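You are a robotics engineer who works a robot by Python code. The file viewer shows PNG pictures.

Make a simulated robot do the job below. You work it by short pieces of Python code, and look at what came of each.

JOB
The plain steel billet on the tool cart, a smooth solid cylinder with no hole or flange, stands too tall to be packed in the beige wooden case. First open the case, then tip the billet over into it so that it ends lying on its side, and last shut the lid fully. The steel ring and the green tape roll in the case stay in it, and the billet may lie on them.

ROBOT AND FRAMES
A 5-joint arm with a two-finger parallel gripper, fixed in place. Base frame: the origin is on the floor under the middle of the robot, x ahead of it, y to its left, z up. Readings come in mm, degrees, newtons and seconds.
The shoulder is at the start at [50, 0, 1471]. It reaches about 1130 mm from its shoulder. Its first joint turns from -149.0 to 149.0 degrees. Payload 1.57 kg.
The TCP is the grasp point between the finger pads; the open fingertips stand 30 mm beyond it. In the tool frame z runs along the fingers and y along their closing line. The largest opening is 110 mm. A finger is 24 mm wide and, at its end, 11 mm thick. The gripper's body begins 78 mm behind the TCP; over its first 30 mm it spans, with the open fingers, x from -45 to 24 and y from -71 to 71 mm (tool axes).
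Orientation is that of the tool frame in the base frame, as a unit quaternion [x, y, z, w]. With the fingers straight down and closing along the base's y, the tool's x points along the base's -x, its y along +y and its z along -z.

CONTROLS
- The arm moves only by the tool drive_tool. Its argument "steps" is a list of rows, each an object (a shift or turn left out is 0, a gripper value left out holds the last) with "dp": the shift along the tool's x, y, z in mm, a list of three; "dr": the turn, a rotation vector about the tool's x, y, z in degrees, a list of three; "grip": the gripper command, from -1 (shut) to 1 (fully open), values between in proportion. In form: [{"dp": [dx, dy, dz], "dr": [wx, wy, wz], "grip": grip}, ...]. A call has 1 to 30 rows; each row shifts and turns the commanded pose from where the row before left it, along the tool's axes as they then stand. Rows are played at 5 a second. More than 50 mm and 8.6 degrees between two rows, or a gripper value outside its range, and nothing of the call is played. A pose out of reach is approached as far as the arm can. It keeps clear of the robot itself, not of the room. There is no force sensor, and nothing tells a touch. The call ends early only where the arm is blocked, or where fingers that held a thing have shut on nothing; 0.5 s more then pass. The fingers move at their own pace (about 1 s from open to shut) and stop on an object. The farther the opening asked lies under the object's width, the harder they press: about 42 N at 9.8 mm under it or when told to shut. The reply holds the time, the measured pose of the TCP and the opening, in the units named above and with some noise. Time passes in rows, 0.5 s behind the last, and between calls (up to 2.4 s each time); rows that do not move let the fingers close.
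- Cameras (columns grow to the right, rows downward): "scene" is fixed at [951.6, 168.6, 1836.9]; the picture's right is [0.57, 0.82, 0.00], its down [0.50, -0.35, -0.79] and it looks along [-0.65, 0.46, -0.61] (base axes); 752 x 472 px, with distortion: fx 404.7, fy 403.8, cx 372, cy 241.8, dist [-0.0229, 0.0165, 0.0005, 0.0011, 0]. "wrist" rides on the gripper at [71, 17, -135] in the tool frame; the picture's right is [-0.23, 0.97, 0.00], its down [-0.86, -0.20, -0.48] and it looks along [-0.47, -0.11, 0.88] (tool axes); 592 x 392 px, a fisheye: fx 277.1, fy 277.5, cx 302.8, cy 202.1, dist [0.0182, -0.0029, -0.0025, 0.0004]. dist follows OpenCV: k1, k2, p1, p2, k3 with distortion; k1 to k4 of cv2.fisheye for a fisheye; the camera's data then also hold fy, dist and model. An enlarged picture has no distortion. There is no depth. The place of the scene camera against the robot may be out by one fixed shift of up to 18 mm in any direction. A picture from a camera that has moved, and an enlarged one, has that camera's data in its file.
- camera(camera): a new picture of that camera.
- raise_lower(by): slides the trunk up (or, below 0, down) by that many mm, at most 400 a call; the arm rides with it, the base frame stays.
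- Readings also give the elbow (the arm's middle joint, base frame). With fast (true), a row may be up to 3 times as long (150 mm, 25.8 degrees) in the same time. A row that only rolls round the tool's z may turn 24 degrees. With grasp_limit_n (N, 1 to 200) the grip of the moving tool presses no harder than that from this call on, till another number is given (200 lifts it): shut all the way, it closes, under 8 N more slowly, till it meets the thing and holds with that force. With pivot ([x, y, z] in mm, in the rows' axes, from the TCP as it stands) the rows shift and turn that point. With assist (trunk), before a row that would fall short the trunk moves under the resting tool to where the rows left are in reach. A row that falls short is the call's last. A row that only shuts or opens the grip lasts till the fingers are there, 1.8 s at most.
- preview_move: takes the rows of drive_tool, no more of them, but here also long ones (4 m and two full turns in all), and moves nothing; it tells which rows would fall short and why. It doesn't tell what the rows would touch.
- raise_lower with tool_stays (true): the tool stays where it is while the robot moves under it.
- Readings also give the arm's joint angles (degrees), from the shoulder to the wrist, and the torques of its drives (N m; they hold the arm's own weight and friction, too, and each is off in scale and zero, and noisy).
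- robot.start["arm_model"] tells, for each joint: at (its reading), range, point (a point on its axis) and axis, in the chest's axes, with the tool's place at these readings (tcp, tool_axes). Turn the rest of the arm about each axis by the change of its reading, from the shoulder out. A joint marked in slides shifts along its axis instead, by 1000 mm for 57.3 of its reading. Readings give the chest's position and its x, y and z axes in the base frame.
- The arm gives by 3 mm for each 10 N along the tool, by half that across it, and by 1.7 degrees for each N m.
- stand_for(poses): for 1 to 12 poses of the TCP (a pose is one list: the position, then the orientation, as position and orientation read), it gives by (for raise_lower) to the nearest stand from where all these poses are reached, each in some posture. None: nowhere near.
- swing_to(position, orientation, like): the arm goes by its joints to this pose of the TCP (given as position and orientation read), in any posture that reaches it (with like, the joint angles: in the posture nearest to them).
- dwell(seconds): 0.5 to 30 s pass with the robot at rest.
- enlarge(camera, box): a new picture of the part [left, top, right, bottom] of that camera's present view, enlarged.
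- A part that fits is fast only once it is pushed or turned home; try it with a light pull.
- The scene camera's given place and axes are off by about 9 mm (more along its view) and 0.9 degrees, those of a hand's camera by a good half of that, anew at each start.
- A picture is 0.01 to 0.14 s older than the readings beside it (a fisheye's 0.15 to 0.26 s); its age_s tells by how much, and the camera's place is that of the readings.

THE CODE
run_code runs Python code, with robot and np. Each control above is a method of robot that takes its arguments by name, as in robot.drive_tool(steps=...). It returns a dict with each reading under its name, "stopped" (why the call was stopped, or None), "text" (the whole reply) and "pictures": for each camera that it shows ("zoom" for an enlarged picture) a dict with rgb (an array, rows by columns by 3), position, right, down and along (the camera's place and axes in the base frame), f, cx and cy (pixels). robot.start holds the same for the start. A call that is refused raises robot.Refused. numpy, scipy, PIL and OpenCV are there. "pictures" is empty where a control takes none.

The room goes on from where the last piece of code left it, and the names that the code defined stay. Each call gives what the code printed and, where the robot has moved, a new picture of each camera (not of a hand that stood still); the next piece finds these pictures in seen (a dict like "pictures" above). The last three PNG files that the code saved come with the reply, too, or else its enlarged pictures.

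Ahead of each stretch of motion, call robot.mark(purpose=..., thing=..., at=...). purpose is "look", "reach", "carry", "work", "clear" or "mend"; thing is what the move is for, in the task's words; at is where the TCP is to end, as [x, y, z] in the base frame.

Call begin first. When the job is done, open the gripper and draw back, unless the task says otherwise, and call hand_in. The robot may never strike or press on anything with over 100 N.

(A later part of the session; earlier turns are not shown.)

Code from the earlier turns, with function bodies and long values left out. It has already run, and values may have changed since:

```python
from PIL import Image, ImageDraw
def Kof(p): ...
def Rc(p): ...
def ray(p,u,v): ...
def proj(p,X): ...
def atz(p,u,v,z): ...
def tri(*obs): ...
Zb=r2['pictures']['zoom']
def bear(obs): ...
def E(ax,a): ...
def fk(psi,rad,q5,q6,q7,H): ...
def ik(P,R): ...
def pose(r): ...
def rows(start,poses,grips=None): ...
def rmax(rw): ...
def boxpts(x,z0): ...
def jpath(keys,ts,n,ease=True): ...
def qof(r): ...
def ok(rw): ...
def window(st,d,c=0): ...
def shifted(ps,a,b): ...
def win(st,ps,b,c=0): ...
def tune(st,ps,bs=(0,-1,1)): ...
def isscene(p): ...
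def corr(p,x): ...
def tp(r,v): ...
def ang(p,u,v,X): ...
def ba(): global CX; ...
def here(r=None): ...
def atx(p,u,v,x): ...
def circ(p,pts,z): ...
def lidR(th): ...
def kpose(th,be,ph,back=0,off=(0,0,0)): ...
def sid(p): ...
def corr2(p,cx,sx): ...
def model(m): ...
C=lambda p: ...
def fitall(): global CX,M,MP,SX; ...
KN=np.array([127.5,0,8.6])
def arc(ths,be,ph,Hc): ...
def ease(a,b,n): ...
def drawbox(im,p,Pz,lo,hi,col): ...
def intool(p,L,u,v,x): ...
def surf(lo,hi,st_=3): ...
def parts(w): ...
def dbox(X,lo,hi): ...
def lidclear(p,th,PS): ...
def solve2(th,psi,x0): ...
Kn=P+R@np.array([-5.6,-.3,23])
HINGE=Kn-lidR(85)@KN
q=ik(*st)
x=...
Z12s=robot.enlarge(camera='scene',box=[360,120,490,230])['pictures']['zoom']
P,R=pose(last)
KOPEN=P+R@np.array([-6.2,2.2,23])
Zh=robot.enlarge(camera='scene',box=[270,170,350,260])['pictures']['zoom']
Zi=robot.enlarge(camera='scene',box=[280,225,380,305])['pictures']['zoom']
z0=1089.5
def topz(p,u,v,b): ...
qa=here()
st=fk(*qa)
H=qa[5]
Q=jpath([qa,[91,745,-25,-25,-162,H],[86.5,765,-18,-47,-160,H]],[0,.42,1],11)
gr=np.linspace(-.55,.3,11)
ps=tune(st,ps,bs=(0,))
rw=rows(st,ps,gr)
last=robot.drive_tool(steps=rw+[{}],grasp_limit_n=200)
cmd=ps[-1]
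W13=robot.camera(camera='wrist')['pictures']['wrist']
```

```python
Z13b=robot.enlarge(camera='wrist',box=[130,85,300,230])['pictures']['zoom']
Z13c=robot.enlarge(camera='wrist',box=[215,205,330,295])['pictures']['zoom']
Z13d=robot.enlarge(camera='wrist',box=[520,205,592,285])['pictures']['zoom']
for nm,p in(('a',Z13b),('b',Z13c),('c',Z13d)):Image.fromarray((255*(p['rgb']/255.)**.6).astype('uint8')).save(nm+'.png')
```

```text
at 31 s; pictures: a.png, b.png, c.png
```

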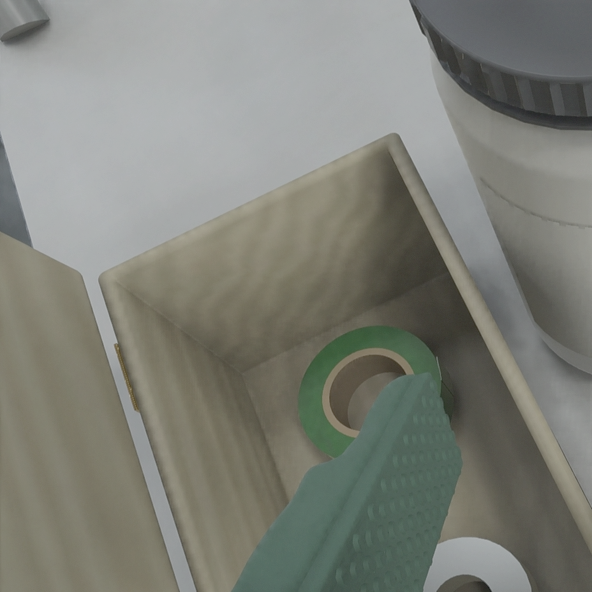

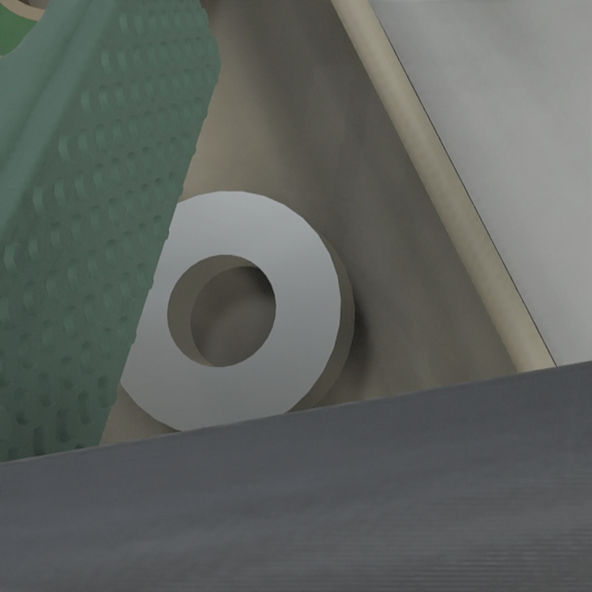

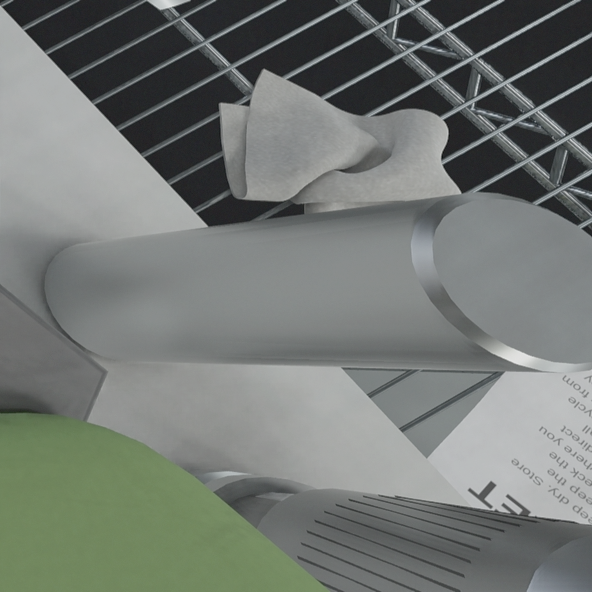

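```python
cb,cc,cd=C(Z13b),C(Z13c),C(Z13d)
zr=1182.5
print('rim outer',atz(cb,98,274,zr),atz(cb,397,131,zr),atz(cc,557,365,zr),atz(cb,195,590,zr));print('inner',atz(cb,120,283,zr),atz(cb,389,150,zr),atz(cc,520,372,zr))
print('scene rim',[atz(C(Z12s),u,v,zr) for u,v in((210,279),(308,343),(444,193))])
b=atz(cb,120,283,zr);print('floor',topz(Z13b,243,372,b))
for z in (1093,1096,1099):print(z,atz(cb,243,372,z),'ringbot',circ(cc,[(352,280),(355,320),(345,365),(320,402),(335,250)],z),'holebot',circ(cc,[(191,320),(199,292),(222,271),(250,266),(197,348)],z),'tape holebot',circ(cb,[(348,410),(354,391),(370,377),(392,372),(351,425)],z))
for z in (1110,1114,1118,1122):
    print(z,'ring',circ(cc,[(232,191),(290,209),(330,255),(341,305),(325,370),(280,415),(180,431),(122,385),(180,203)],z),circ(cc,[(167,315),(185,273),(225,254),(262,271),(276,306),(258,349),(218,367),(182,351)],z),'tape',circ(cb,[(299,400),(318,355),(382,326),(425,344),(440,380),(322,450)],z),circ(cb,[(329,398),(342,369),(376,355),(403,367),(342,424)],z))
print('billet',circ(cd,[(433,248),(445,212),(490,197),(560,214),(450,297),(500,342),(560,362)],1192),circ(cd,[(44,285),(52,258),(75,244),(55,320),(80,347)],1091))
print('knob',proj(C(W13),KOPEN))
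```

```text
rim outer [  36.72 1090.07 1182.5 ] [ 151.99 1089.11 1182.5 ] [ 151.66  891.46 1182.5 ] [  34.61  967.88 1182.5 ]
inner [  42.89 1082.45 1182.5 ] [ 146.41 1083.16 1182.5 ] [ 145.79  893.23 1182.5 ]
scene rim [array([  37.84,  855.37, 1182.5 ]), array([ 151.55,  857.22, 1182.5 ]), array([  36.67, 1092.82, 1182.5 ])]
floor [  43.25 1082.63 1103.1 ]
1093 [  39.7  1089.52 1093.  ] ringbot (array([ 91.92, 940.79,  26.74]), np.float64(0.3177546934459805)) holebot (array([ 91.58, 941.02,  12.39]), np.float64(0.10083515585862379)) tape holebot (array([  91.79, 1041.35,   16.56]), np.float64(0.12120112311800924))
1096 [  40.75 1087.47 1096.  ] ringbot (array([ 92.48, 940.17,  26.48]), np.float64(0.3147135499452318)) holebot (array([ 92.14, 940.39,  12.27]), np.float64(0.09987009032720096)) tape holebot (array([  92.35, 1039.77,   16.4 ]), np.float64(0.12004114041041447))
1099 [  41.81 1085.43 1099.  ] ringbot (array([ 93.04, 939.55,  26.23]), np.float64(0.31167240782793826)) holebot (array([ 92.7 , 939.77,  12.15]), np.float64(0.09890502478885033)) tape holebot (array([  92.9 , 1038.19,   16.24]), np.float64(0.118881157665637))
1110 ring (array([ 91.37, 941.22,  26.97]), np.float64(0.330420359969672)) (array([ 91.35, 941.35,  12.35]), np.float64(0.1920358362576895)) tape (array([  91.74, 1041.54,   30.69]), np.float64(0.2515839078161015)) (array([  91.73, 1041.33,   17.44]), np.float64(0.22434661787665888))
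1114 ring (array([ 92.16, 940.34,  26.61]), np.float64(0.3259620862502999)) (array([ 92.15, 940.46,  12.18]), np.float64(0.18944474774779607)) tape (array([  92.52, 1039.31,   30.28]), np.float64(0.24818935325921032)) (array([  92.51, 1039.09,   17.2 ]), np.float64(0.22131956904421557))
1118 ring (array([ 92.95, 939.45,  26.24]), np.float64(0.32150381252205307)) (array([ 92.94, 939.58,  12.02]), np.float64(0.18685365920876862)) tape (array([  93.31, 1037.07,   29.86]), np.float64(0.2447947986368888)) (array([  93.3 , 1036.86,   16.97]), np.float64(0.21829252000210175))
1122 ring (array([ 93.74, 938.57,  25.88]), np.float64(0.317045538799718)) (array([ 93.73, 938.7 ,  11.85]), np.float64(0.184262570696216)) tape (array([  94.1 , 1034.83,   29.45]), np.float64(0.24140024380006153)) (array([  94.08, 1034.63,   16.73]), np.float64(0.21526547123704276))
billet (array([409.16, 758.73,  19.26]), np.float64(0.2631946967949439)) (array([406.99, 757.92,  21.68]), np.float64(0.23173902225160248))
knob [[ 35.28 223.84]]
at 31 s; pictures: none, as the robot has not moved
```

```python
BIL=np.array([407.5,762,1151.]);AL=55;GB=np.array([0,0,12.])
def pickpose(B,az=-20,al=AL):
    a=np.radians(al);z=E('z',az)@[np.sin(a),0,-np.cos(a)];x=E('z',az)@[np.cos(a),0,np.sin(a)];R=np.c_[x,np.cross(z,x),z];return B-R@GB,R
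qb=ik(*pickpose(BIL));print(qb)
qa=here();st=fk(*qa);qe=qb.copy();qe[5]=qa[5]
mid=(qa+qe)/2;mid[1]-=20
Q=jpath([qa,mid,qe],[0,.5,1],16);ps=[fk(*q) for q in Q];gr=np.linspace(.3,.14,16)
allp=np.vstack(list(parts(72).values()))
def dcyl(X,c,r,zt):return np.hypot(np.maximum(np.linalg.norm(X[:,:2]-c,axis=1)-r,0),np.maximum(X[:,2]-zt,0)).min()
print([round(dcyl(P+allp@R.T,(217,1051),52,1265)) for P,R in ps],[round((P+allp@R.T)[:,2].min()) for P,R in ps])
P,R=pickpose(BIL);print('chuck',dcyl(P+np.vstack(list(parts(63).values()))@R.T,(385,677),32,1186))
ps=tune(st,ps,bs=(0,));rw=rows(st,ps,gr);print(rmax(rw))
last=robot.drive_tool(steps=rw+[{}]);print(last['text']);cmd=ps[-1];L14=last;print(ik(*pose(last)),cmd[0])
W14=robot.camera(camera='wrist')['pictures']['wrist']
Z14s=robot.enlarge(camera='scene',box=[270,130,490,310])['pictures']['zoom']
print(proj(C(W14),[[407.5,762,1192],[407.5,762,1090]]))
```

```text
[  78.78  848.26  -54.68  -97.18  -84.94 1294.39]
[67, 64, 63, 65, 72, 85, 103, 122, 141, 149, 156, 161, 165, 170, 175, 180] [1230, 1226, 1221, 1217, 1214, 1212, 1212, 1213, 1217, 1222, 1229, 1237, 1245, 1254, 1262, 1268]
chuck 8.638851341914794
b 0 [-2.65625, 1.71875]
(16, np.float64(24.588214588100726), np.float64(7.567824526768075))
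time_s: 35.1
position: [398.9, 761.5, 1292.9]
orientation: [0.873, -0.155, 0.456, 0.08]
width: 62.6
joint angles: [-78.8, 0.0, 0.0, 18.6, -54.9, -97.2, -84.9]
joint torques: [-0.09, 0.06, -0.05, 0.52, -1.08, -0.19, 0.02]
elbow: [194.6, 731.5, 1428.3]
joints allow a turn about the tool's z of: [250.0, -80.0]
trunk travel left (down, up): [-925.0, 45.0]
chest position: [-0.8, -0.6, 1428.2]
chest axes: [[1.0, 0.0, 0.0002], [0.0, 1.0, 0.0], [-0.0002, 0.0, 1.0]]
[  78.71  844.71  -54.83  -97.15  -84.87 1428.93] [ 398.26  765.36 1292.72]
[[319.56 240.05]
 [330.72 264.91]]
at 35 s; pictures: scene, wrist, 338_zoom.png
```

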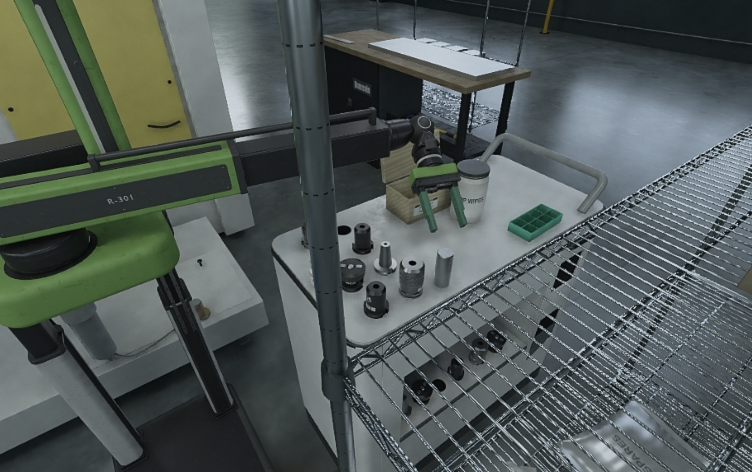

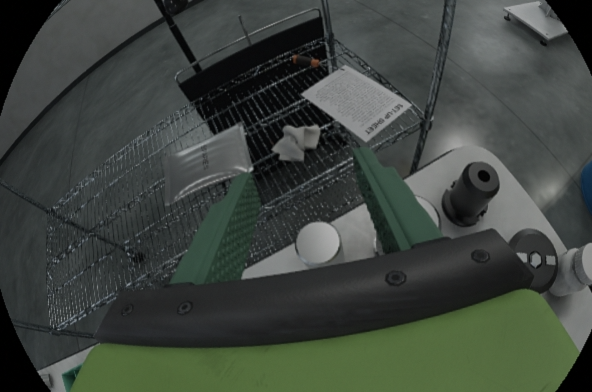

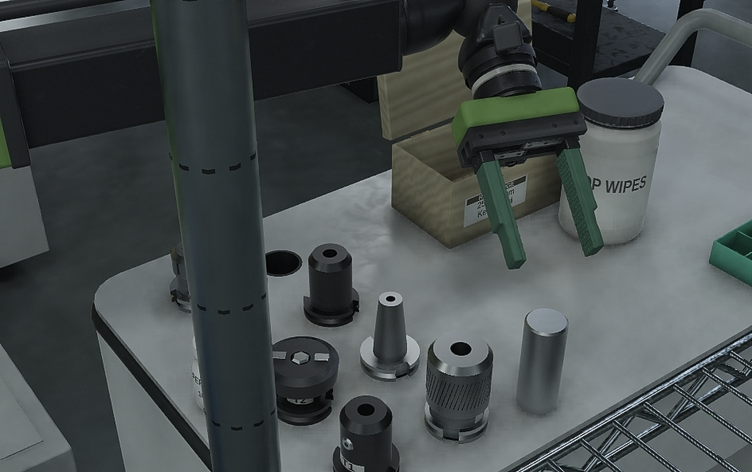

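```python
Z14a=robot.enlarge(camera='wrist',box=[275,195,375,280])['pictures']['zoom']
Z14b=robot.enlarge(camera='wrist',box=[500,190,592,330])['pictures']['zoom']
q=here();A_=E('z',q[0]);O_=np.array([50,0,q[5]])
im=Image.fromarray((255*(Z14s['rgb']/255.)**.5).astype('uint8'));drawbox(im,Z14s,(O_,A_),(380,-42,-48),(720,42,48),'red');im.save('a.png')
Image.fromarray(Z14a['rgb']).save('b.png');Image.fromarray(Z14b['rgb']).save('c.png')
```

```text
at 35 s; pictures: a.png, b.png, c.png
```

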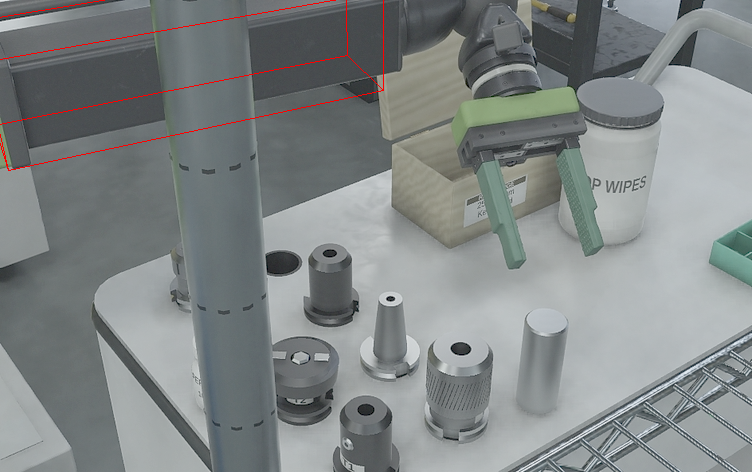

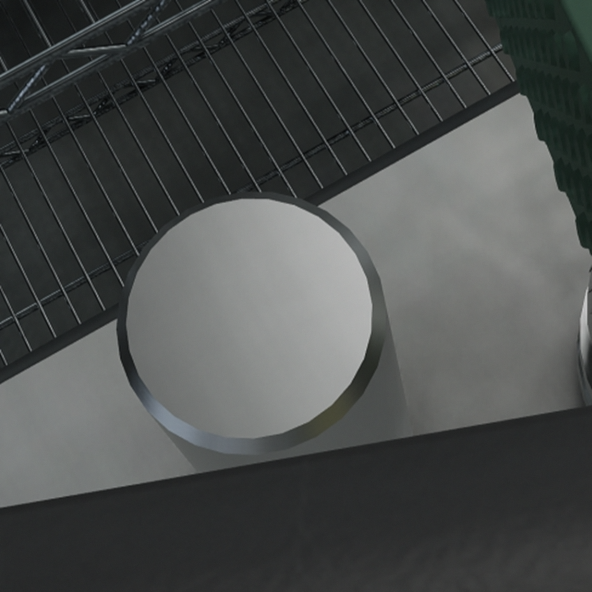

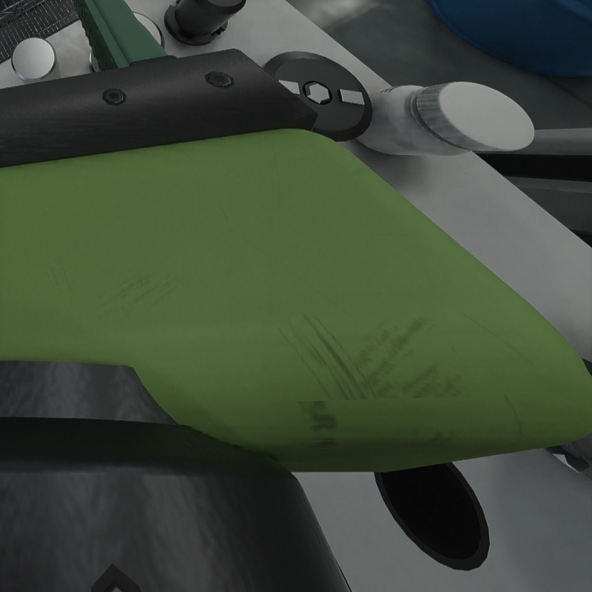

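```python
print('bottle',topz(Z14b,484,116,np.array([215,503,1090])),atz(C(Z14b),392,120,1100))
c,e=circ(C(Z14a),[(126,320),(150,245),(245,198),(335,228),(373,312),(335,405),(250,439),(165,408)],1192);print(c,e)
print(tri((C(Z14a),249.5,318.5),(C(Zb),540,189)))
P,R=pose(last);dz=1294.4-ik(P,R)[5];print(dz,R.T@(np.r_[c[:2],1151]-P-[0,0,dz]))
```

```text
bottle [ 211.67  504.42 1161.32] [ 214.01  503.51 1100.  ]
[406.59 764.31  19.31] 0.38569717964337613
(array([ 406.3 ,  764.56, 1190.98]), [0.2, 0.2])
-134.5260312446901 [-2.48 -5.26  9.36]
at 35 s; pictures: none, as the robot has not moved
```

```python
P,R=pose(last)
robot.mark(purpose='reach',thing='steel billet',at=[397.3,767.9,1158.])
last=robot.drive_tool(steps=rows((P,R),[(P+[-.5,4.5,0],R)]));print(last['position'])
last=robot.raise_lower(by=float(dz));print(last['text']);L15=last
P,R=pose(last);print(R.T@(np.r_[406.5,764.4,1151]-P))
Z15s=robot.enlarge(camera='scene',box=[380,195,500,305])['pictures']['zoom']
```

```text
[398.3, 767.0, 1293.5]
time_s: 37.8
position: [396.5, 766.2, 1157.8]
orientation: [0.873, -0.155, 0.455, 0.081]
width: 62.6
joint angles: [-78.8, 0.0, 0.0, 18.9, -54.7, -97.2, -84.9]
joint torques: [-0.62, 0.05, -0.05, 0.47, -1.07, -0.17, -0.01]
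elbow: [193.8, 735.4, 1294.6]
trunk travel left (down, up): [-790.0, 180.0]
chest position: [0.3, -0.0, 1293.6]
chest axes: [[1.0, 0.0, 0.0002], [0.0, 1.0, -0.0001], [-0.0002, 0.0001, 1.0]]
[ 0.16 -1.76 12.1 ]
at 38 s; pictures: scene, wrist, 344_zoom.png
```

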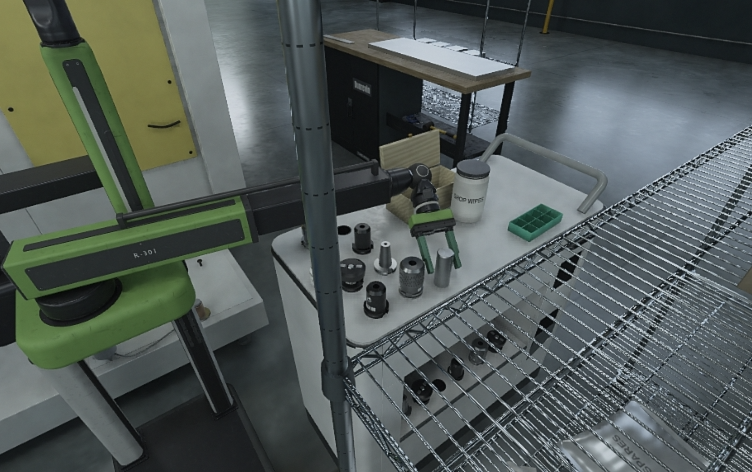

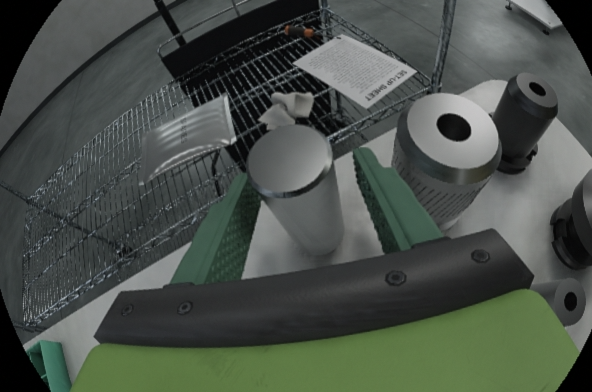

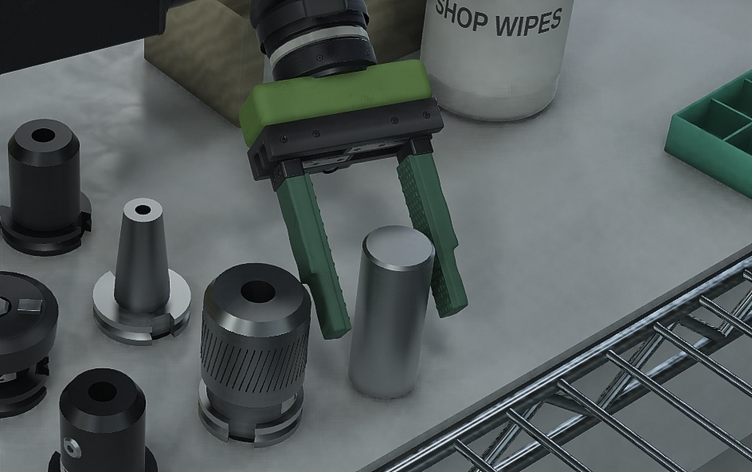

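```python
last=robot.drive_tool(steps=[{'grip':-1},{},{}],grasp_limit_n=200);print(last['text']);L16=last
Z16a=robot.enlarge(camera='wrist',box=[220,105,390,275])['pictures']['zoom']
assert 37<last['width']<45
robot.mark(purpose='carry',thing='steel billet',at=[93.,971.,1145.])
last=robot.raise_lower(by=156);print(last['text']);L17=last
Z17a=robot.enlarge(camera='wrist',box=[220,105,390,275])['pictures']['zoom']
```

```text
time_s: 39.0
position: [396.9, 765.9, 1157.8]
orientation: [0.873, -0.155, 0.456, 0.081]
width: 41.3
joint angles: [-78.8, 0.0, 0.0, 18.9, -54.7, -97.3, -84.8]
joint torques: [-0.5, 0.04, -0.04, 0.22, -1.13, -0.07, 0.0]
elbow: [196.5, 735.1, 1293.6]
joints allow a turn about the tool's z of: [250.0, -80.0]
trunk travel left (down, up): [-790.0, 180.0]
chest position: [0.3, -0.0, 1293.6]
chest axes: [[1.0, 0.0, 0.0001], [0.0, 1.0, -0.0001], [-0.0001, 0.0001, 1.0]]
time_s: 41.3
position: [398.8, 767.1, 1314.2]
orientation: [0.874, -0.155, 0.454, 0.08]
width: 41.3
joint angles: [-78.8, 0.0, 0.0, 18.9, -54.5, -97.3, -84.8]
joint torques: [0.24, 0.05, -0.05, -0.05, -3.14, -0.28, -0.02]
elbow: [194.6, 736.2, 1454.2]
trunk travel left (down, up): [-946.0, 24.0]
chest position: [0.7, 1.5, 1452.0]
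chest axes: [[1.0, 0.0, -0.0003], [0.0, 1.0, -0.0009], [0.0003, 0.0009, 1.0]]
at 41 s; pictures: scene, wrist, 347_zoom.png, 349_zoom.png
```

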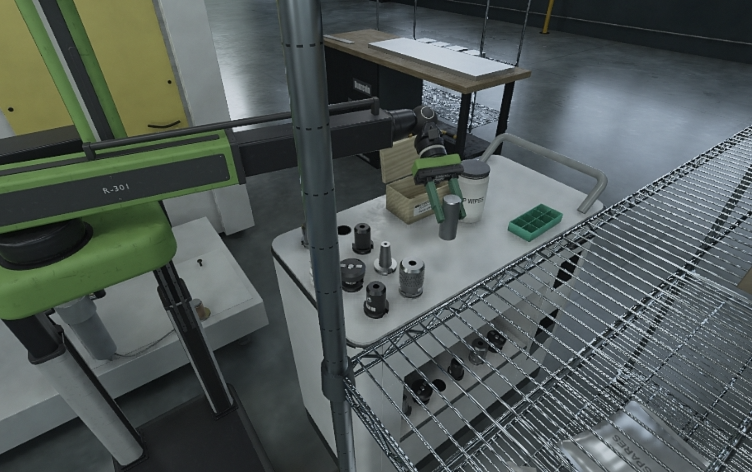

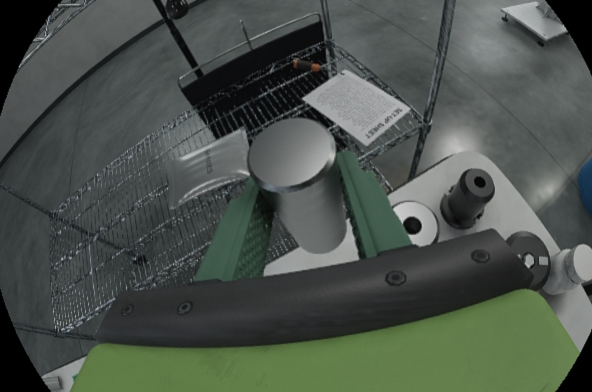

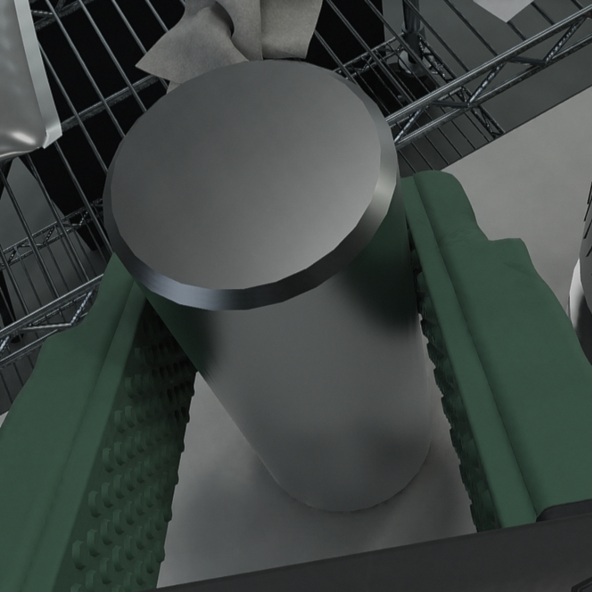

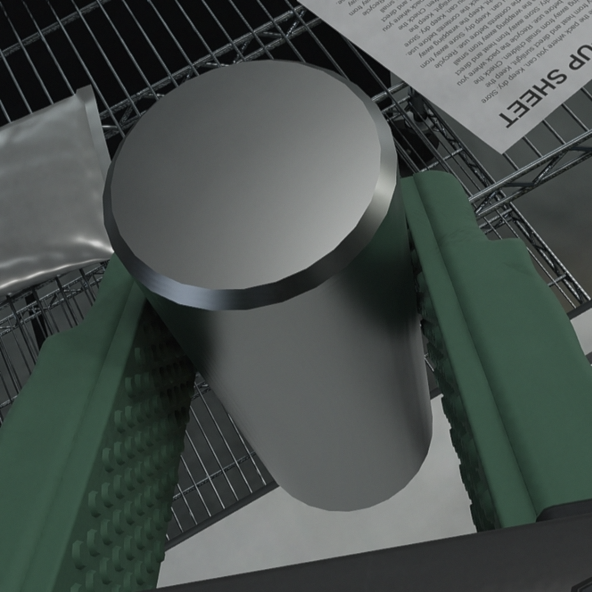

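```python
P,R=pose(L16);BAX=R.T@[0,0,1.];BC=R.T@(np.array([406.3,763.3,1140.7])-P);BC[1]=0;print(BAX,BC)
e1=np.array([0,1.,0]);e2=np.cross(BAX,e1)
BP=np.array([BC+BAX*t+21.3*(np.cos(a)*e1+np.sin(a)*e2) for t in np.linspace(-51.5,51.5,12) for a in np.linspace(0,6.28,24)])
def placepose(Cn,tau=35):
    a=np.radians(tau);z=np.array([0,np.sin(a),-np.cos(a)]);x=np.array([0,-np.cos(a),-np.sin(a)]);R=np.c_[x,np.cross(z,x),z];return np.array(Cn)-R@BC,R
tau=90-np.degrees(np.arccos(-BAX[2]));PL=placepose([93,988.5,1135.3],tau);qpl=ik(*PL);print(tau,qpl,PL[0])
WALLS=[((36,855,1089),(43,1091,1183)),((145.5,855,1089),(152,1091,1183)),((36,855,1089),(152,862,1183)),((36,1083,1089),(152,1091,1183))]
def clear(p,w=42,bil=True):
    P,R=p;pp=parts(w);pp['car']=np.r_[surf((-14,w/2,-80),(14,w/2+18,-60)),surf((-14,-w/2-18,-80),(14,-w/2,-60))]
    if bil:pp['bil']=BP
    X=P+np.vstack(list(pp.values()))@R.T
    return round(dcyl(X,(217,1051),52,1265)),round(min(lidclear(p,100,pp).values())),round(min(dbox(X,*b) for b in WALLS),1),round(X[:,2].min())
print(clear(PL),clear(PL,56))
qa=here();st=fk(*qa);qe=qpl.copy();qe[5]=qa[5];mid=(qa+qe)/2;mid[1]-=25
Q=jpath([qa,mid,qe],[0,.5,1],22);ps=[fk(*q) for q in Q]
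for p in ps[::2]+[ps[-1]]:print(p[0],p[1]@BAX,clear(p))
ps=tune(st,ps,bs=(0,));rw=rows(st,ps);print(rmax(rw))
```

```text
[ 0.82  0.   -0.57] [-8.48  0.   17.75]
34.83988792533637 [  87.05  836.54    2.05  -55.21   -3.59 1340.36] [  93.    971.4  1145.02]
(51, 7, np.float64(11.5), 1114) (49, 7, np.float64(5.2), 1114)
[ 392.65  770.35 1309.86] [ 0.02 -0.05  1.  ] (187, 268, np.float64(209.0), 1240)
[ 376.9   779.99 1296.88] [ 0.05 -0.16  0.99] (180, 253, np.float64(194.9), 1225)
[ 355.11  793.38 1281.92] [ 0.1  -0.3   0.95] (171, 232, np.float64(174.2), 1208)
[ 327.57  810.57 1266.99] [ 0.16 -0.46  0.88] (156, 208, np.float64(151.9), 1193)
[ 295.16  831.44 1254.05] [ 0.21 -0.61  0.77] (126, 183, np.float64(117.2), 1183)
[ 259.37  855.65 1244.67] [ 0.24 -0.74  0.63] (86, 148, np.float64(78.8), 1179)
[ 222.07  881.17 1239.74] [ 0.24 -0.85  0.47] (51, 115, np.float64(42.1), 1181)
[ 185.46  905.79 1239.29] [ 0.21 -0.92  0.32] (28, 90, np.float64(15.7), 1189)
[ 151.88  928.67 1242.52] [ 0.16 -0.97  0.19] (23, 68, np.float64(16.8), 1200)
[ 123.29  948.82 1248.01] [ 0.09 -0.99  0.09] (32, 50, np.float64(35.0), 1211)
[ 101.22  965.11 1254.02] [ 0.03 -1.    0.02] (45, 33, np.float64(44.0), 1222)
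[  93.    971.4  1256.66] [-0. -1.  0.] (51, 27, np.float64(47.4), 1226)
b 0 [-2.34375, 0.46875]
(22, np.float64(22.781442087815055), np.float64(6.5087846786096915))
at 41 s; pictures: scene, wrist
```

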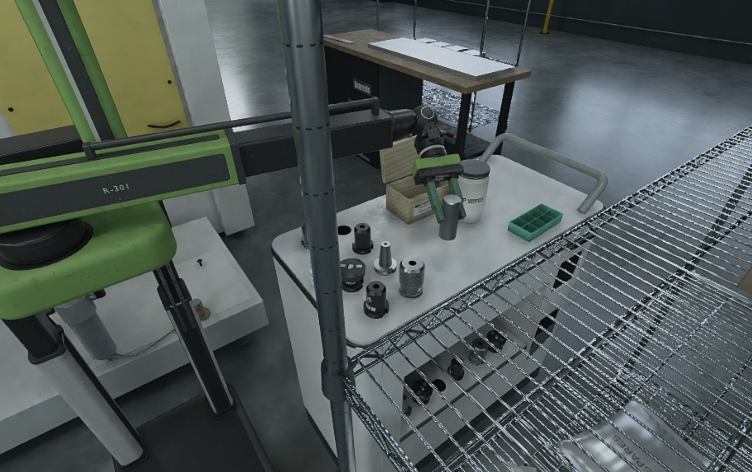

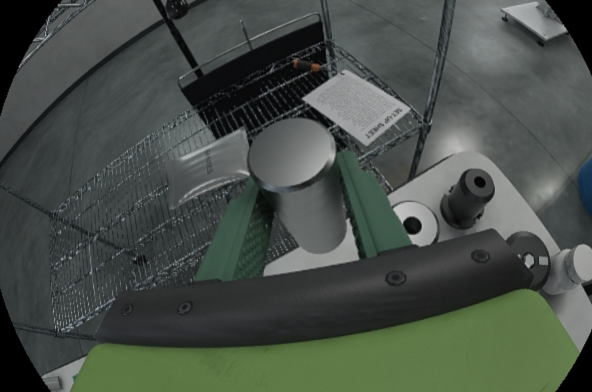

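```python
def placepose(Cn,tau=35,lean=2.5):
    a=np.radians(tau);z=np.array([0,np.sin(a),-np.cos(a)]);x=np.array([0,-np.cos(a),-np.sin(a)]);R=E('y',lean)@np.c_[x,np.cross(z,x),z];return np.array(Cn)-R@BC,R
PL=placepose([92.8,990,1135.3],tau);qpl=ik(*PL);print(qpl,clear(PL),clear(PL,52))
qe=qpl.copy();qe[5]=qa[5];mid=(qa+qe)/2;mid[1]-=75;mid[3]+=10;mid[2]-=3
Q=jpath([qa,mid,qe],[0,.5,1],24);ps=[fk(*q) for q in Q]
cl=np.array([clear(p) for p in ps],float);print(cl.min(0));assert cl[:,:3].min()>20
ps=tune(st,ps,bs=(0,-1,1));rw=rows(st,ps);print(rmax(rw))
robot.mark(purpose='carry',thing='steel billet',at=[float(x) for x in PL[0]])
last=robot.drive_tool(steps=rw+[{}]);print(last['text']);cmd=ps[-1];L18=last;print(ik(*pose(last)),cmd[0])
P,R=pose(last);print('billet',P+R@BC,R@BAX)
W18=robot.camera(camera='wrist')['pictures']['wrist']
Z18a=robot.enlarge(camera='wrist',box=[220,105,390,275])['pictures']['zoom']
Z18b=robot.enlarge(camera='wrist',box=[150,0,420,200])['pictures']['zoom']
Z18s=robot.enlarge(camera='scene',box=[360,120,490,230])['pictures']['zoom']
```

```text
[  86.46  838.53    4.95  -55.39   -4.3  1340.16] (51, 10, np.float64(9.8), 1114) (50, 10, np.float64(6.6), 1114)
[  26.   30.   30. 1199.]
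b 0 [-2.65625, 0.46875]
b -1 [-2.34375, 1.40625]
b 1 [-2.71875, -0.21875]
(24, np.float64(20.38180439766103), np.float64(6.265182878102629))
time_s: 46.8
position: [91.1, 972.8, 1255.7]
orientation: [-0.672, 0.68, 0.221, 0.194]
width: 41.3
joint angles: [-86.6, 0.0, 0.0, 18.4, 4.5, -56.0, -4.0]
joint torques: [0.33, 0.05, -0.05, -0.04, 0.34, 2.68, -0.03]
elbow: [93.0, 739.3, 1455.1]
joints allow a turn about the tool's z of: [170.0, -160.0]
trunk travel left (down, up): [-946.0, 24.0]
chest position: [-0.0, 1.2, 1453.9]
chest axes: [[1.0, 0.0, 0.0001], [0.0, 1.0, -0.0011], [-0.0001, 0.0011, 1.0]]
[  86.66  840.7     4.55  -56.07   -4.05 1452.56] [  93.22  972.9  1255.38]
billet [  90.7   989.78 1245.78] [ 0.   -1.    0.01]
at 47 s; pictures: scene, wrist, 391_zoom.png, 392_zoom.png, 393_zoom.png
```

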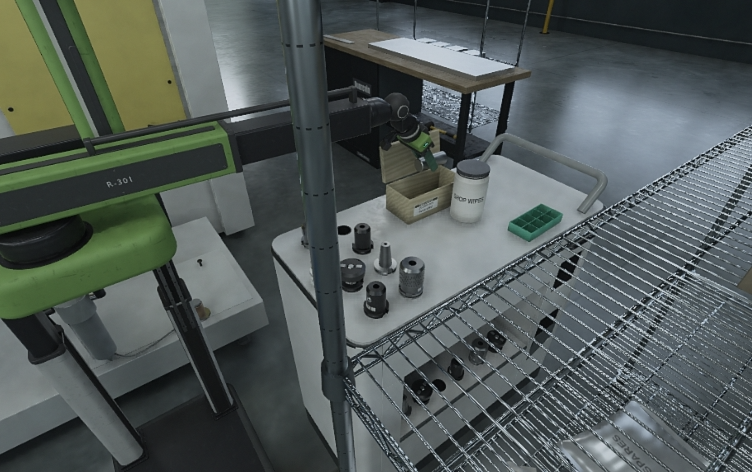

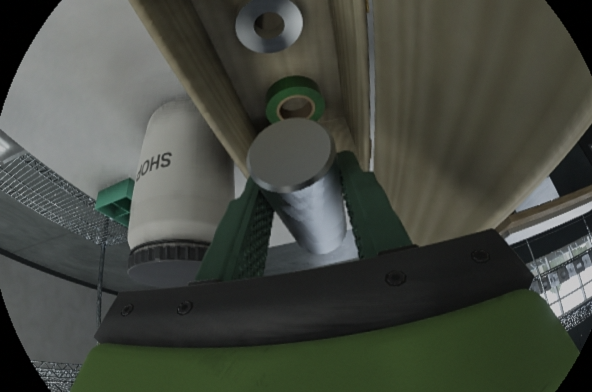

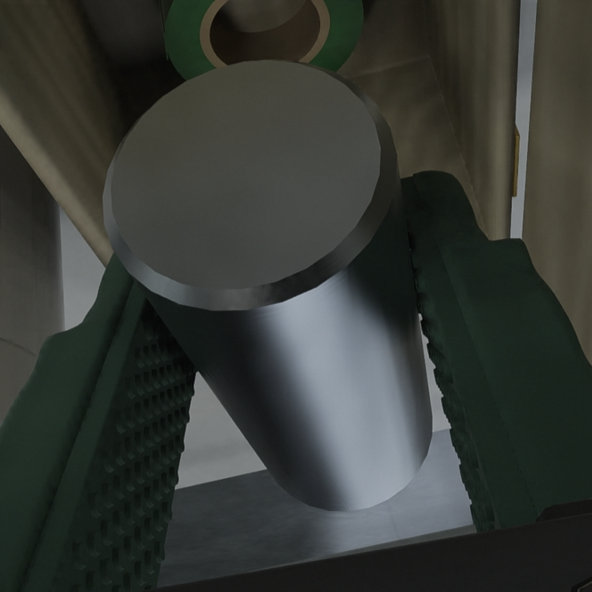

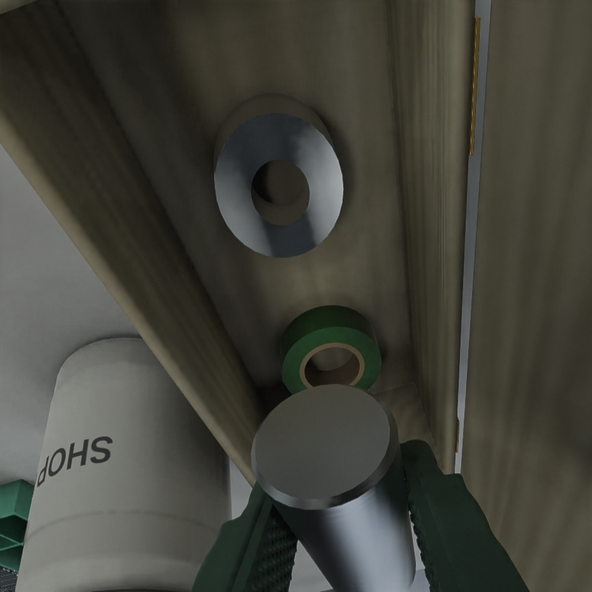

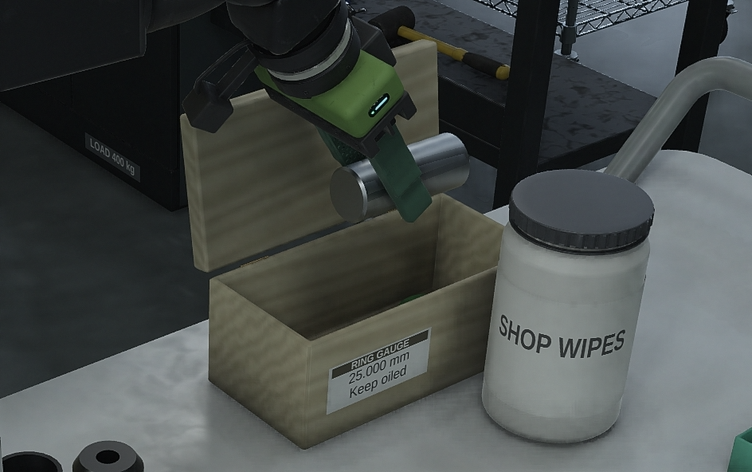

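```python
ce=C(Z18b)
for z in (1110,1114,1118):
    print(z,'ring',circ(ce,[(214,180),(232,133),(275,113),(322,133),(343,190),(325,238),(282,257),(236,235)],z),circ(ce,[(251,190),(279,159),(309,193),(281,226)],z),'tape',circ(ce,[(282,370),(297,339),(331,326),(366,338),(382,365)],z),circ(ce,[(299,367),(331,342),(365,365),(357,383),(308,386)],z))
print('rim',atz(ce,0,143,zr),atz(ce,230,458,zr),atz(ce,466,200,zr),atz(ce,457,400,zr),'near inner',atz(ce,28,3,zr))
for z in (1093,1096,1099):print(z,'floor',atz(ce,415,383,z),atz(ce,130,135,z),atz(ce,402,220,z),'ringbot',atz(ce,273,93,z),'tapebot',atz(ce,330,305,z))
print('ringtop',atz(ce,275,113,1114),'tapetop',atz(ce,331,326,1114))
P,R=pose(last);print(R.T@(Z18b['position']-P))
print(proj(ce,[P+R@(BC+BAX*51.3)]),proj(C(Z18s),[P+R@(BC+BAX*51.3),P+R@(BC-BAX*51.3)]))
```

```text
1110 ring (array([ 91.78, 945.65,  27.2 ]), np.float64(0.354815373600168)) (array([ 92.04, 945.95,  12.59]), np.float64(0.20559241176931842)) tape (array([  92.  , 1048.43,   31.77]), np.float64(1.5667435617334213)) (array([  90.94, 1047.79,   20.85]), np.float64(0.6665651373203225))
1114 ring (array([ 91.57, 943.77,  26.7 ]), np.float64(0.3483075350849454)) (array([ 91.83, 944.06,  12.36]), np.float64(0.20182154455537749)) tape (array([  91.79, 1044.66,   31.19]), np.float64(1.538007166515225)) (array([  90.75, 1044.04,   20.47]), np.float64(0.6543393481342896))
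1118 ring (array([ 91.37, 941.9 ,  26.2 ]), np.float64(0.3417996971922648)) (array([ 91.62, 942.18,  12.13]), np.float64(0.19805067722658976)) tape (array([  91.58, 1040.9 ,   30.6 ]), np.float64(1.5092707749326344)) (array([  90.57, 1040.28,   20.09]), np.float64(0.6421135595129392))
rim [ 150.32  882.9  1182.5 ] [ 150.16 1018.42 1182.5 ] [  33.74  928.58 1182.5 ] [  33.61 1019.4  1182.5 ] near inner [ 126.74  865.03 1182.5 ]
1093 floor [  36.69 1097.21 1093.  ] [ 144.41  917.44 1093.  ] [  37.46  981.35 1093.  ] ringbot [  84.57  919.32 1093.  ] tapebot [  83.05 1016.32 1093.  ]
1096 floor [  37.25 1093.96 1096.  ] [ 143.6  916.5 1096. ] [  38.01  979.59 1096.  ] ringbot [  84.52  918.35 1096.  ] tapebot [  83.02 1014.11 1096.  ]
1099 floor [  37.81 1090.72 1099.  ] [ 142.78  915.55 1099.  ] [  38.56  977.83 1099.  ] ringbot [  84.47  917.38 1099.  ] tapebot [  82.99 1011.9  1099.  ]
ringtop [  85.34  918.02 1114.  ] tapetop [  85.13 1013.63 1114.  ]
[  71.22   14.43 -135.35]
[[325.21 425.68]] [[345.9  197.86]
 [449.92 162.58]]
at 47 s; pictures: none, as the robot has not moved
```

```python
last=robot.raise_lower(by=-109);print(last['text']);L19=last
P,R=pose(last);print('billet',P+R@BC,R@BAX)
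Z19b=robot.enlarge(camera='wrist',box=[170,30,430,280])['pictures']['zoom']
Z19s=robot.enlarge(camera='scene',box=[360,120,490,230])['pictures']['zoom']
```

```text
time_s: 48.6
position: [92.4, 973.4, 1147.2]
orientation: [-0.67, 0.68, 0.224, 0.195]
width: 41.3
joint angles: [-86.5, 0.0, 0.0, 18.3, 4.8, -55.6, -4.1]
joint torques: [-0.66, 0.05, -0.04, 0.36, 0.38, 2.77, -0.02]
elbow: [97.5, 737.6, 1342.2]
trunk travel left (down, up): [-837.0, 133.0]
chest position: [0.5, 0.4, 1343.9]
chest axes: [[1.0, 0.0, 0.0001], [0.0, 1.0, -0.0011], [-0.0001, 0.0011, 1.0]]
billet [  92.    990.44 1137.38] [-0.   -1.    0.01]
at 49 s; pictures: scene, wrist, 396_zoom.png, 397_zoom.png
```

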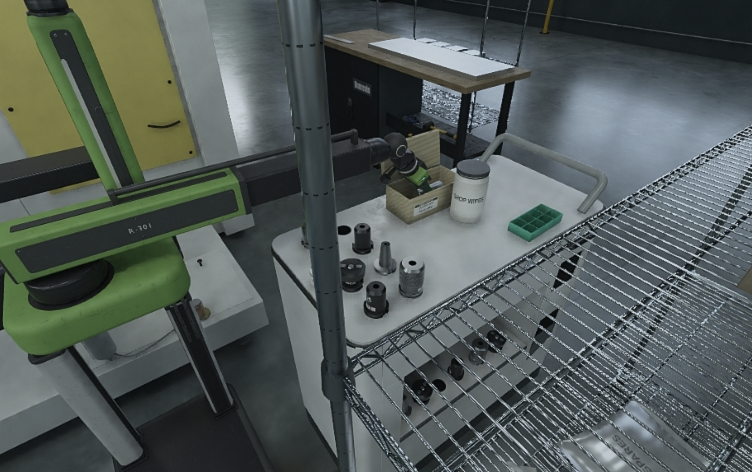

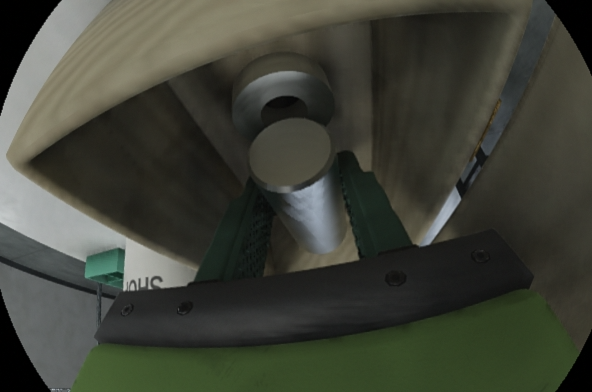

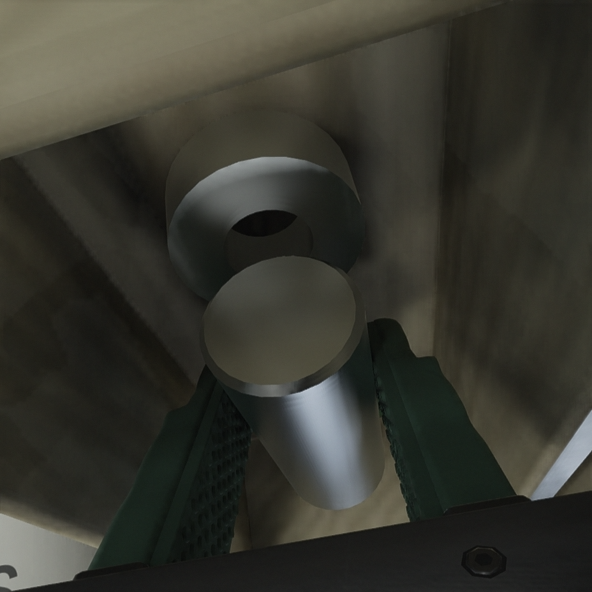

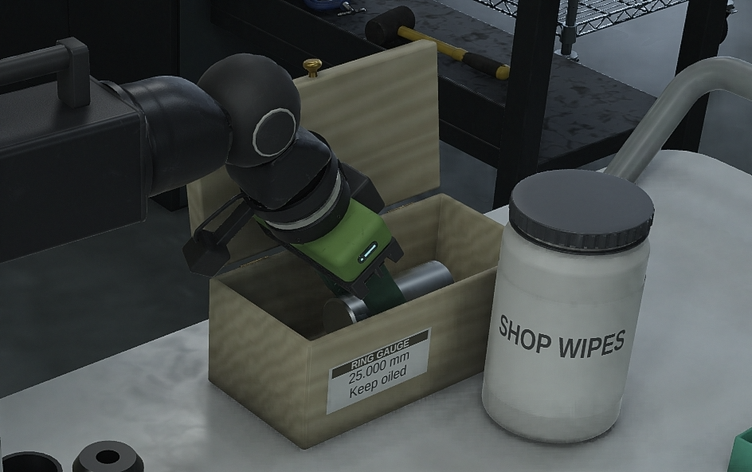

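```python
last=robot.dwell(seconds=0.5);print(last['text']);L20=last
Z20=robot.enlarge(camera='wrist',box=[215,35,355,175])['pictures']['zoom']
Image.fromarray((255*(Z20['rgb']/255.)**.5).astype('uint8')).save('a.png')
```

```text
time_s: 49.2
position: [92.3, 973.7, 1146.9]
orientation: [-0.671, 0.679, 0.224, 0.195]
width: 41.3
joint angles: [-86.5, 0.0, 0.0, 18.3, 4.8, -55.7, -4.1]
joint torques: [0.32, 0.05, -0.04, 0.35, 0.29, 2.59, 0.0]
elbow: [97.5, 738.0, 1344.1]
trunk travel left (down, up): [-837.0, 133.0]
chest position: [0.5, 0.5, 1343.9]
chest axes: [[1.0, 0.0, 0.0001], [0.0, 1.0, -0.0011], [-0.0001, 0.0011, 1.0]]
at 49 s; pictures: scene, wrist, a.png
```

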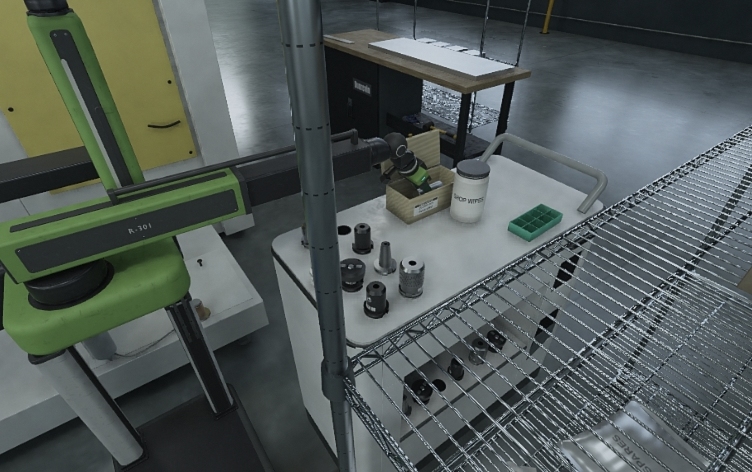

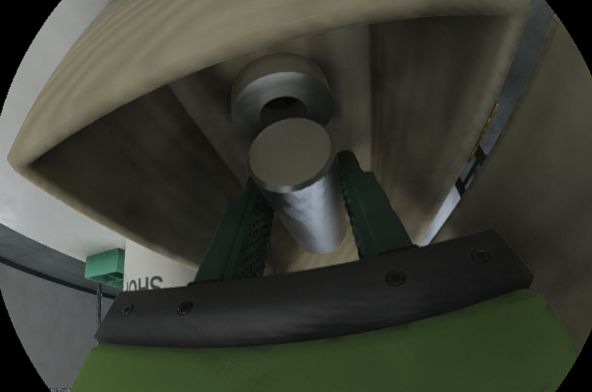

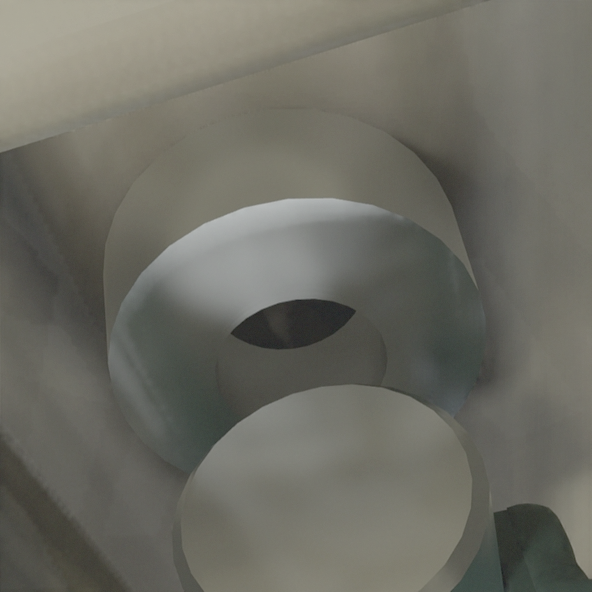

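```python
cf=C(Z20)
for z in (1108,1111,1114,1117):print(z,circ(cf,[(108,365),(125,295),(190,232),(300,198),(400,215),(462,262),(486,335),(470,395),(135,435)],z),circ(ce,[(214,180),(232,133),(275,113),(322,133),(343,190),(325,238),(282,257),(236,235)],z)[0])
P,R=pose(last);print(P+R@BC, clear((P-[0,0,3],R),52))
```

```text
1108 (array([ 93.26, 950.51,  28.53]), np.float64(0.11036859863572346)) [ 91.88 946.59  27.45]
1111 (array([ 92.91, 947.62,  27.76]), np.float64(0.10739175681449709)) [ 91.73 945.18  27.08]
1114 (array([ 92.56, 944.73,  26.99]), np.float64(0.10441491488651877)) [ 91.57 943.77  26.7 ]
1117 (array([ 92.21, 941.84,  26.22]), np.float64(0.10143807296779528)) [ 91.42 942.36  26.33]
[  91.86  990.74 1137.08] (51, 9, np.float64(6.9), 1112)
at 49 s; pictures: none, as the robot has not moved
```

```python
last=robot.raise_lower(by=-2.5);print(last['text'])
P,R=pose(last);print('billet',P+R@BC,R@BAX)
Z21=robot.enlarge(camera='wrist',box=[220,105,390,275])['pictures']['zoom']
```

```text
time_s: 49.8
position: [92.5, 973.8, 1144.8]
orientation: [-0.67, 0.68, 0.224, 0.195]
width: 41.3
joint angles: [-86.5, 0.0, 0.0, 18.3, 4.8, -55.6, -4.1]
joint torques: [-0.09, 0.06, -0.05, 0.13, 0.26, 2.75, 0.02]
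elbow: [94.3, 738.5, 1339.6]
trunk travel left (down, up): [-835.0, 135.0]
chest position: [-0.4, 1.8, 1340.6]
chest axes: [[1.0, 0.0, 0.0001], [0.0, 1.0, -0.0012], [-0.0001, 0.0012, 1.0]]
billet [  92.1   990.84 1134.98] [-0.   -1.    0.01]
at 50 s; pictures: scene, wrist, 403_zoom.png
```

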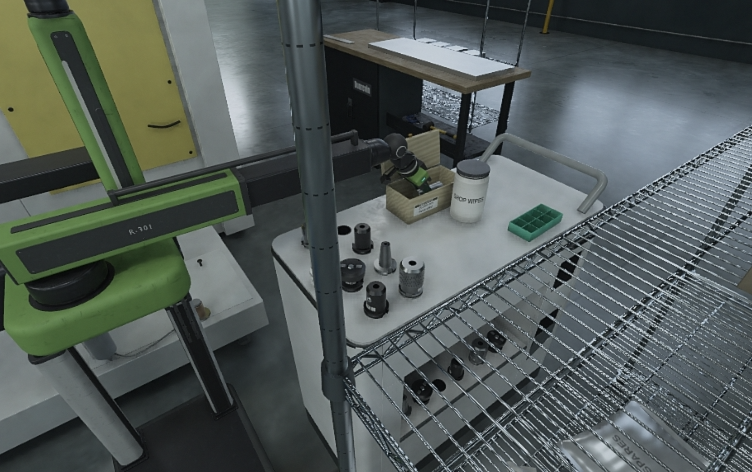

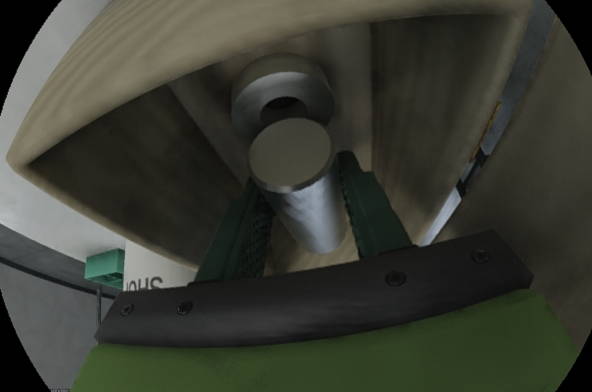

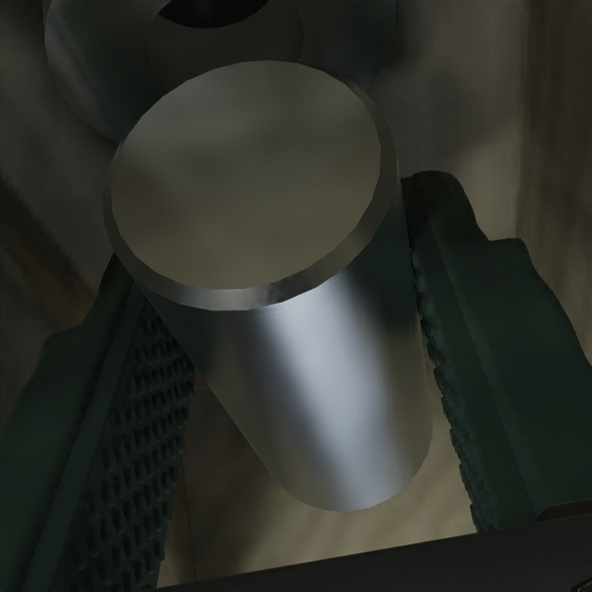

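```python
last=robot.raise_lower(by=-2.5);last=robot.dwell(seconds=0.5);print(last['text'])
P,R=pose(last);print('billet',P+R@BC,R@BAX)
Z21=robot.enlarge(camera='wrist',box=[215,35,355,175])['pictures']['zoom']
Image.fromarray((255*(Z21['rgb']/255.)**.5).astype('uint8')).save('a.png')
```

```text
time_s: 51.0
position: [92.3, 974.2, 1142.8]
orientation: [-0.671, 0.68, 0.223, 0.193]
width: 41.3
joint angles: [-86.5, 0.0, 0.0, 18.4, 4.8, -55.9, -4.1]
joint torques: [-0.06, 0.05, -0.05, 0.43, 0.29, 2.65, -0.01]
elbow: [95.6, 738.6, 1338.1]
trunk travel left (down, up): [-832.0, 138.0]
chest position: [0.2, 1.7, 1339.3]
chest axes: [[1.0, 0.0, 0.0001], [0.0, 1.0, -0.0011], [-0.0001, 0.0011, 1.0]]
billet [  91.86  991.2  1132.91] [ 0.   -1.    0.01]
at 51 s; pictures: scene, wrist, a.png
```

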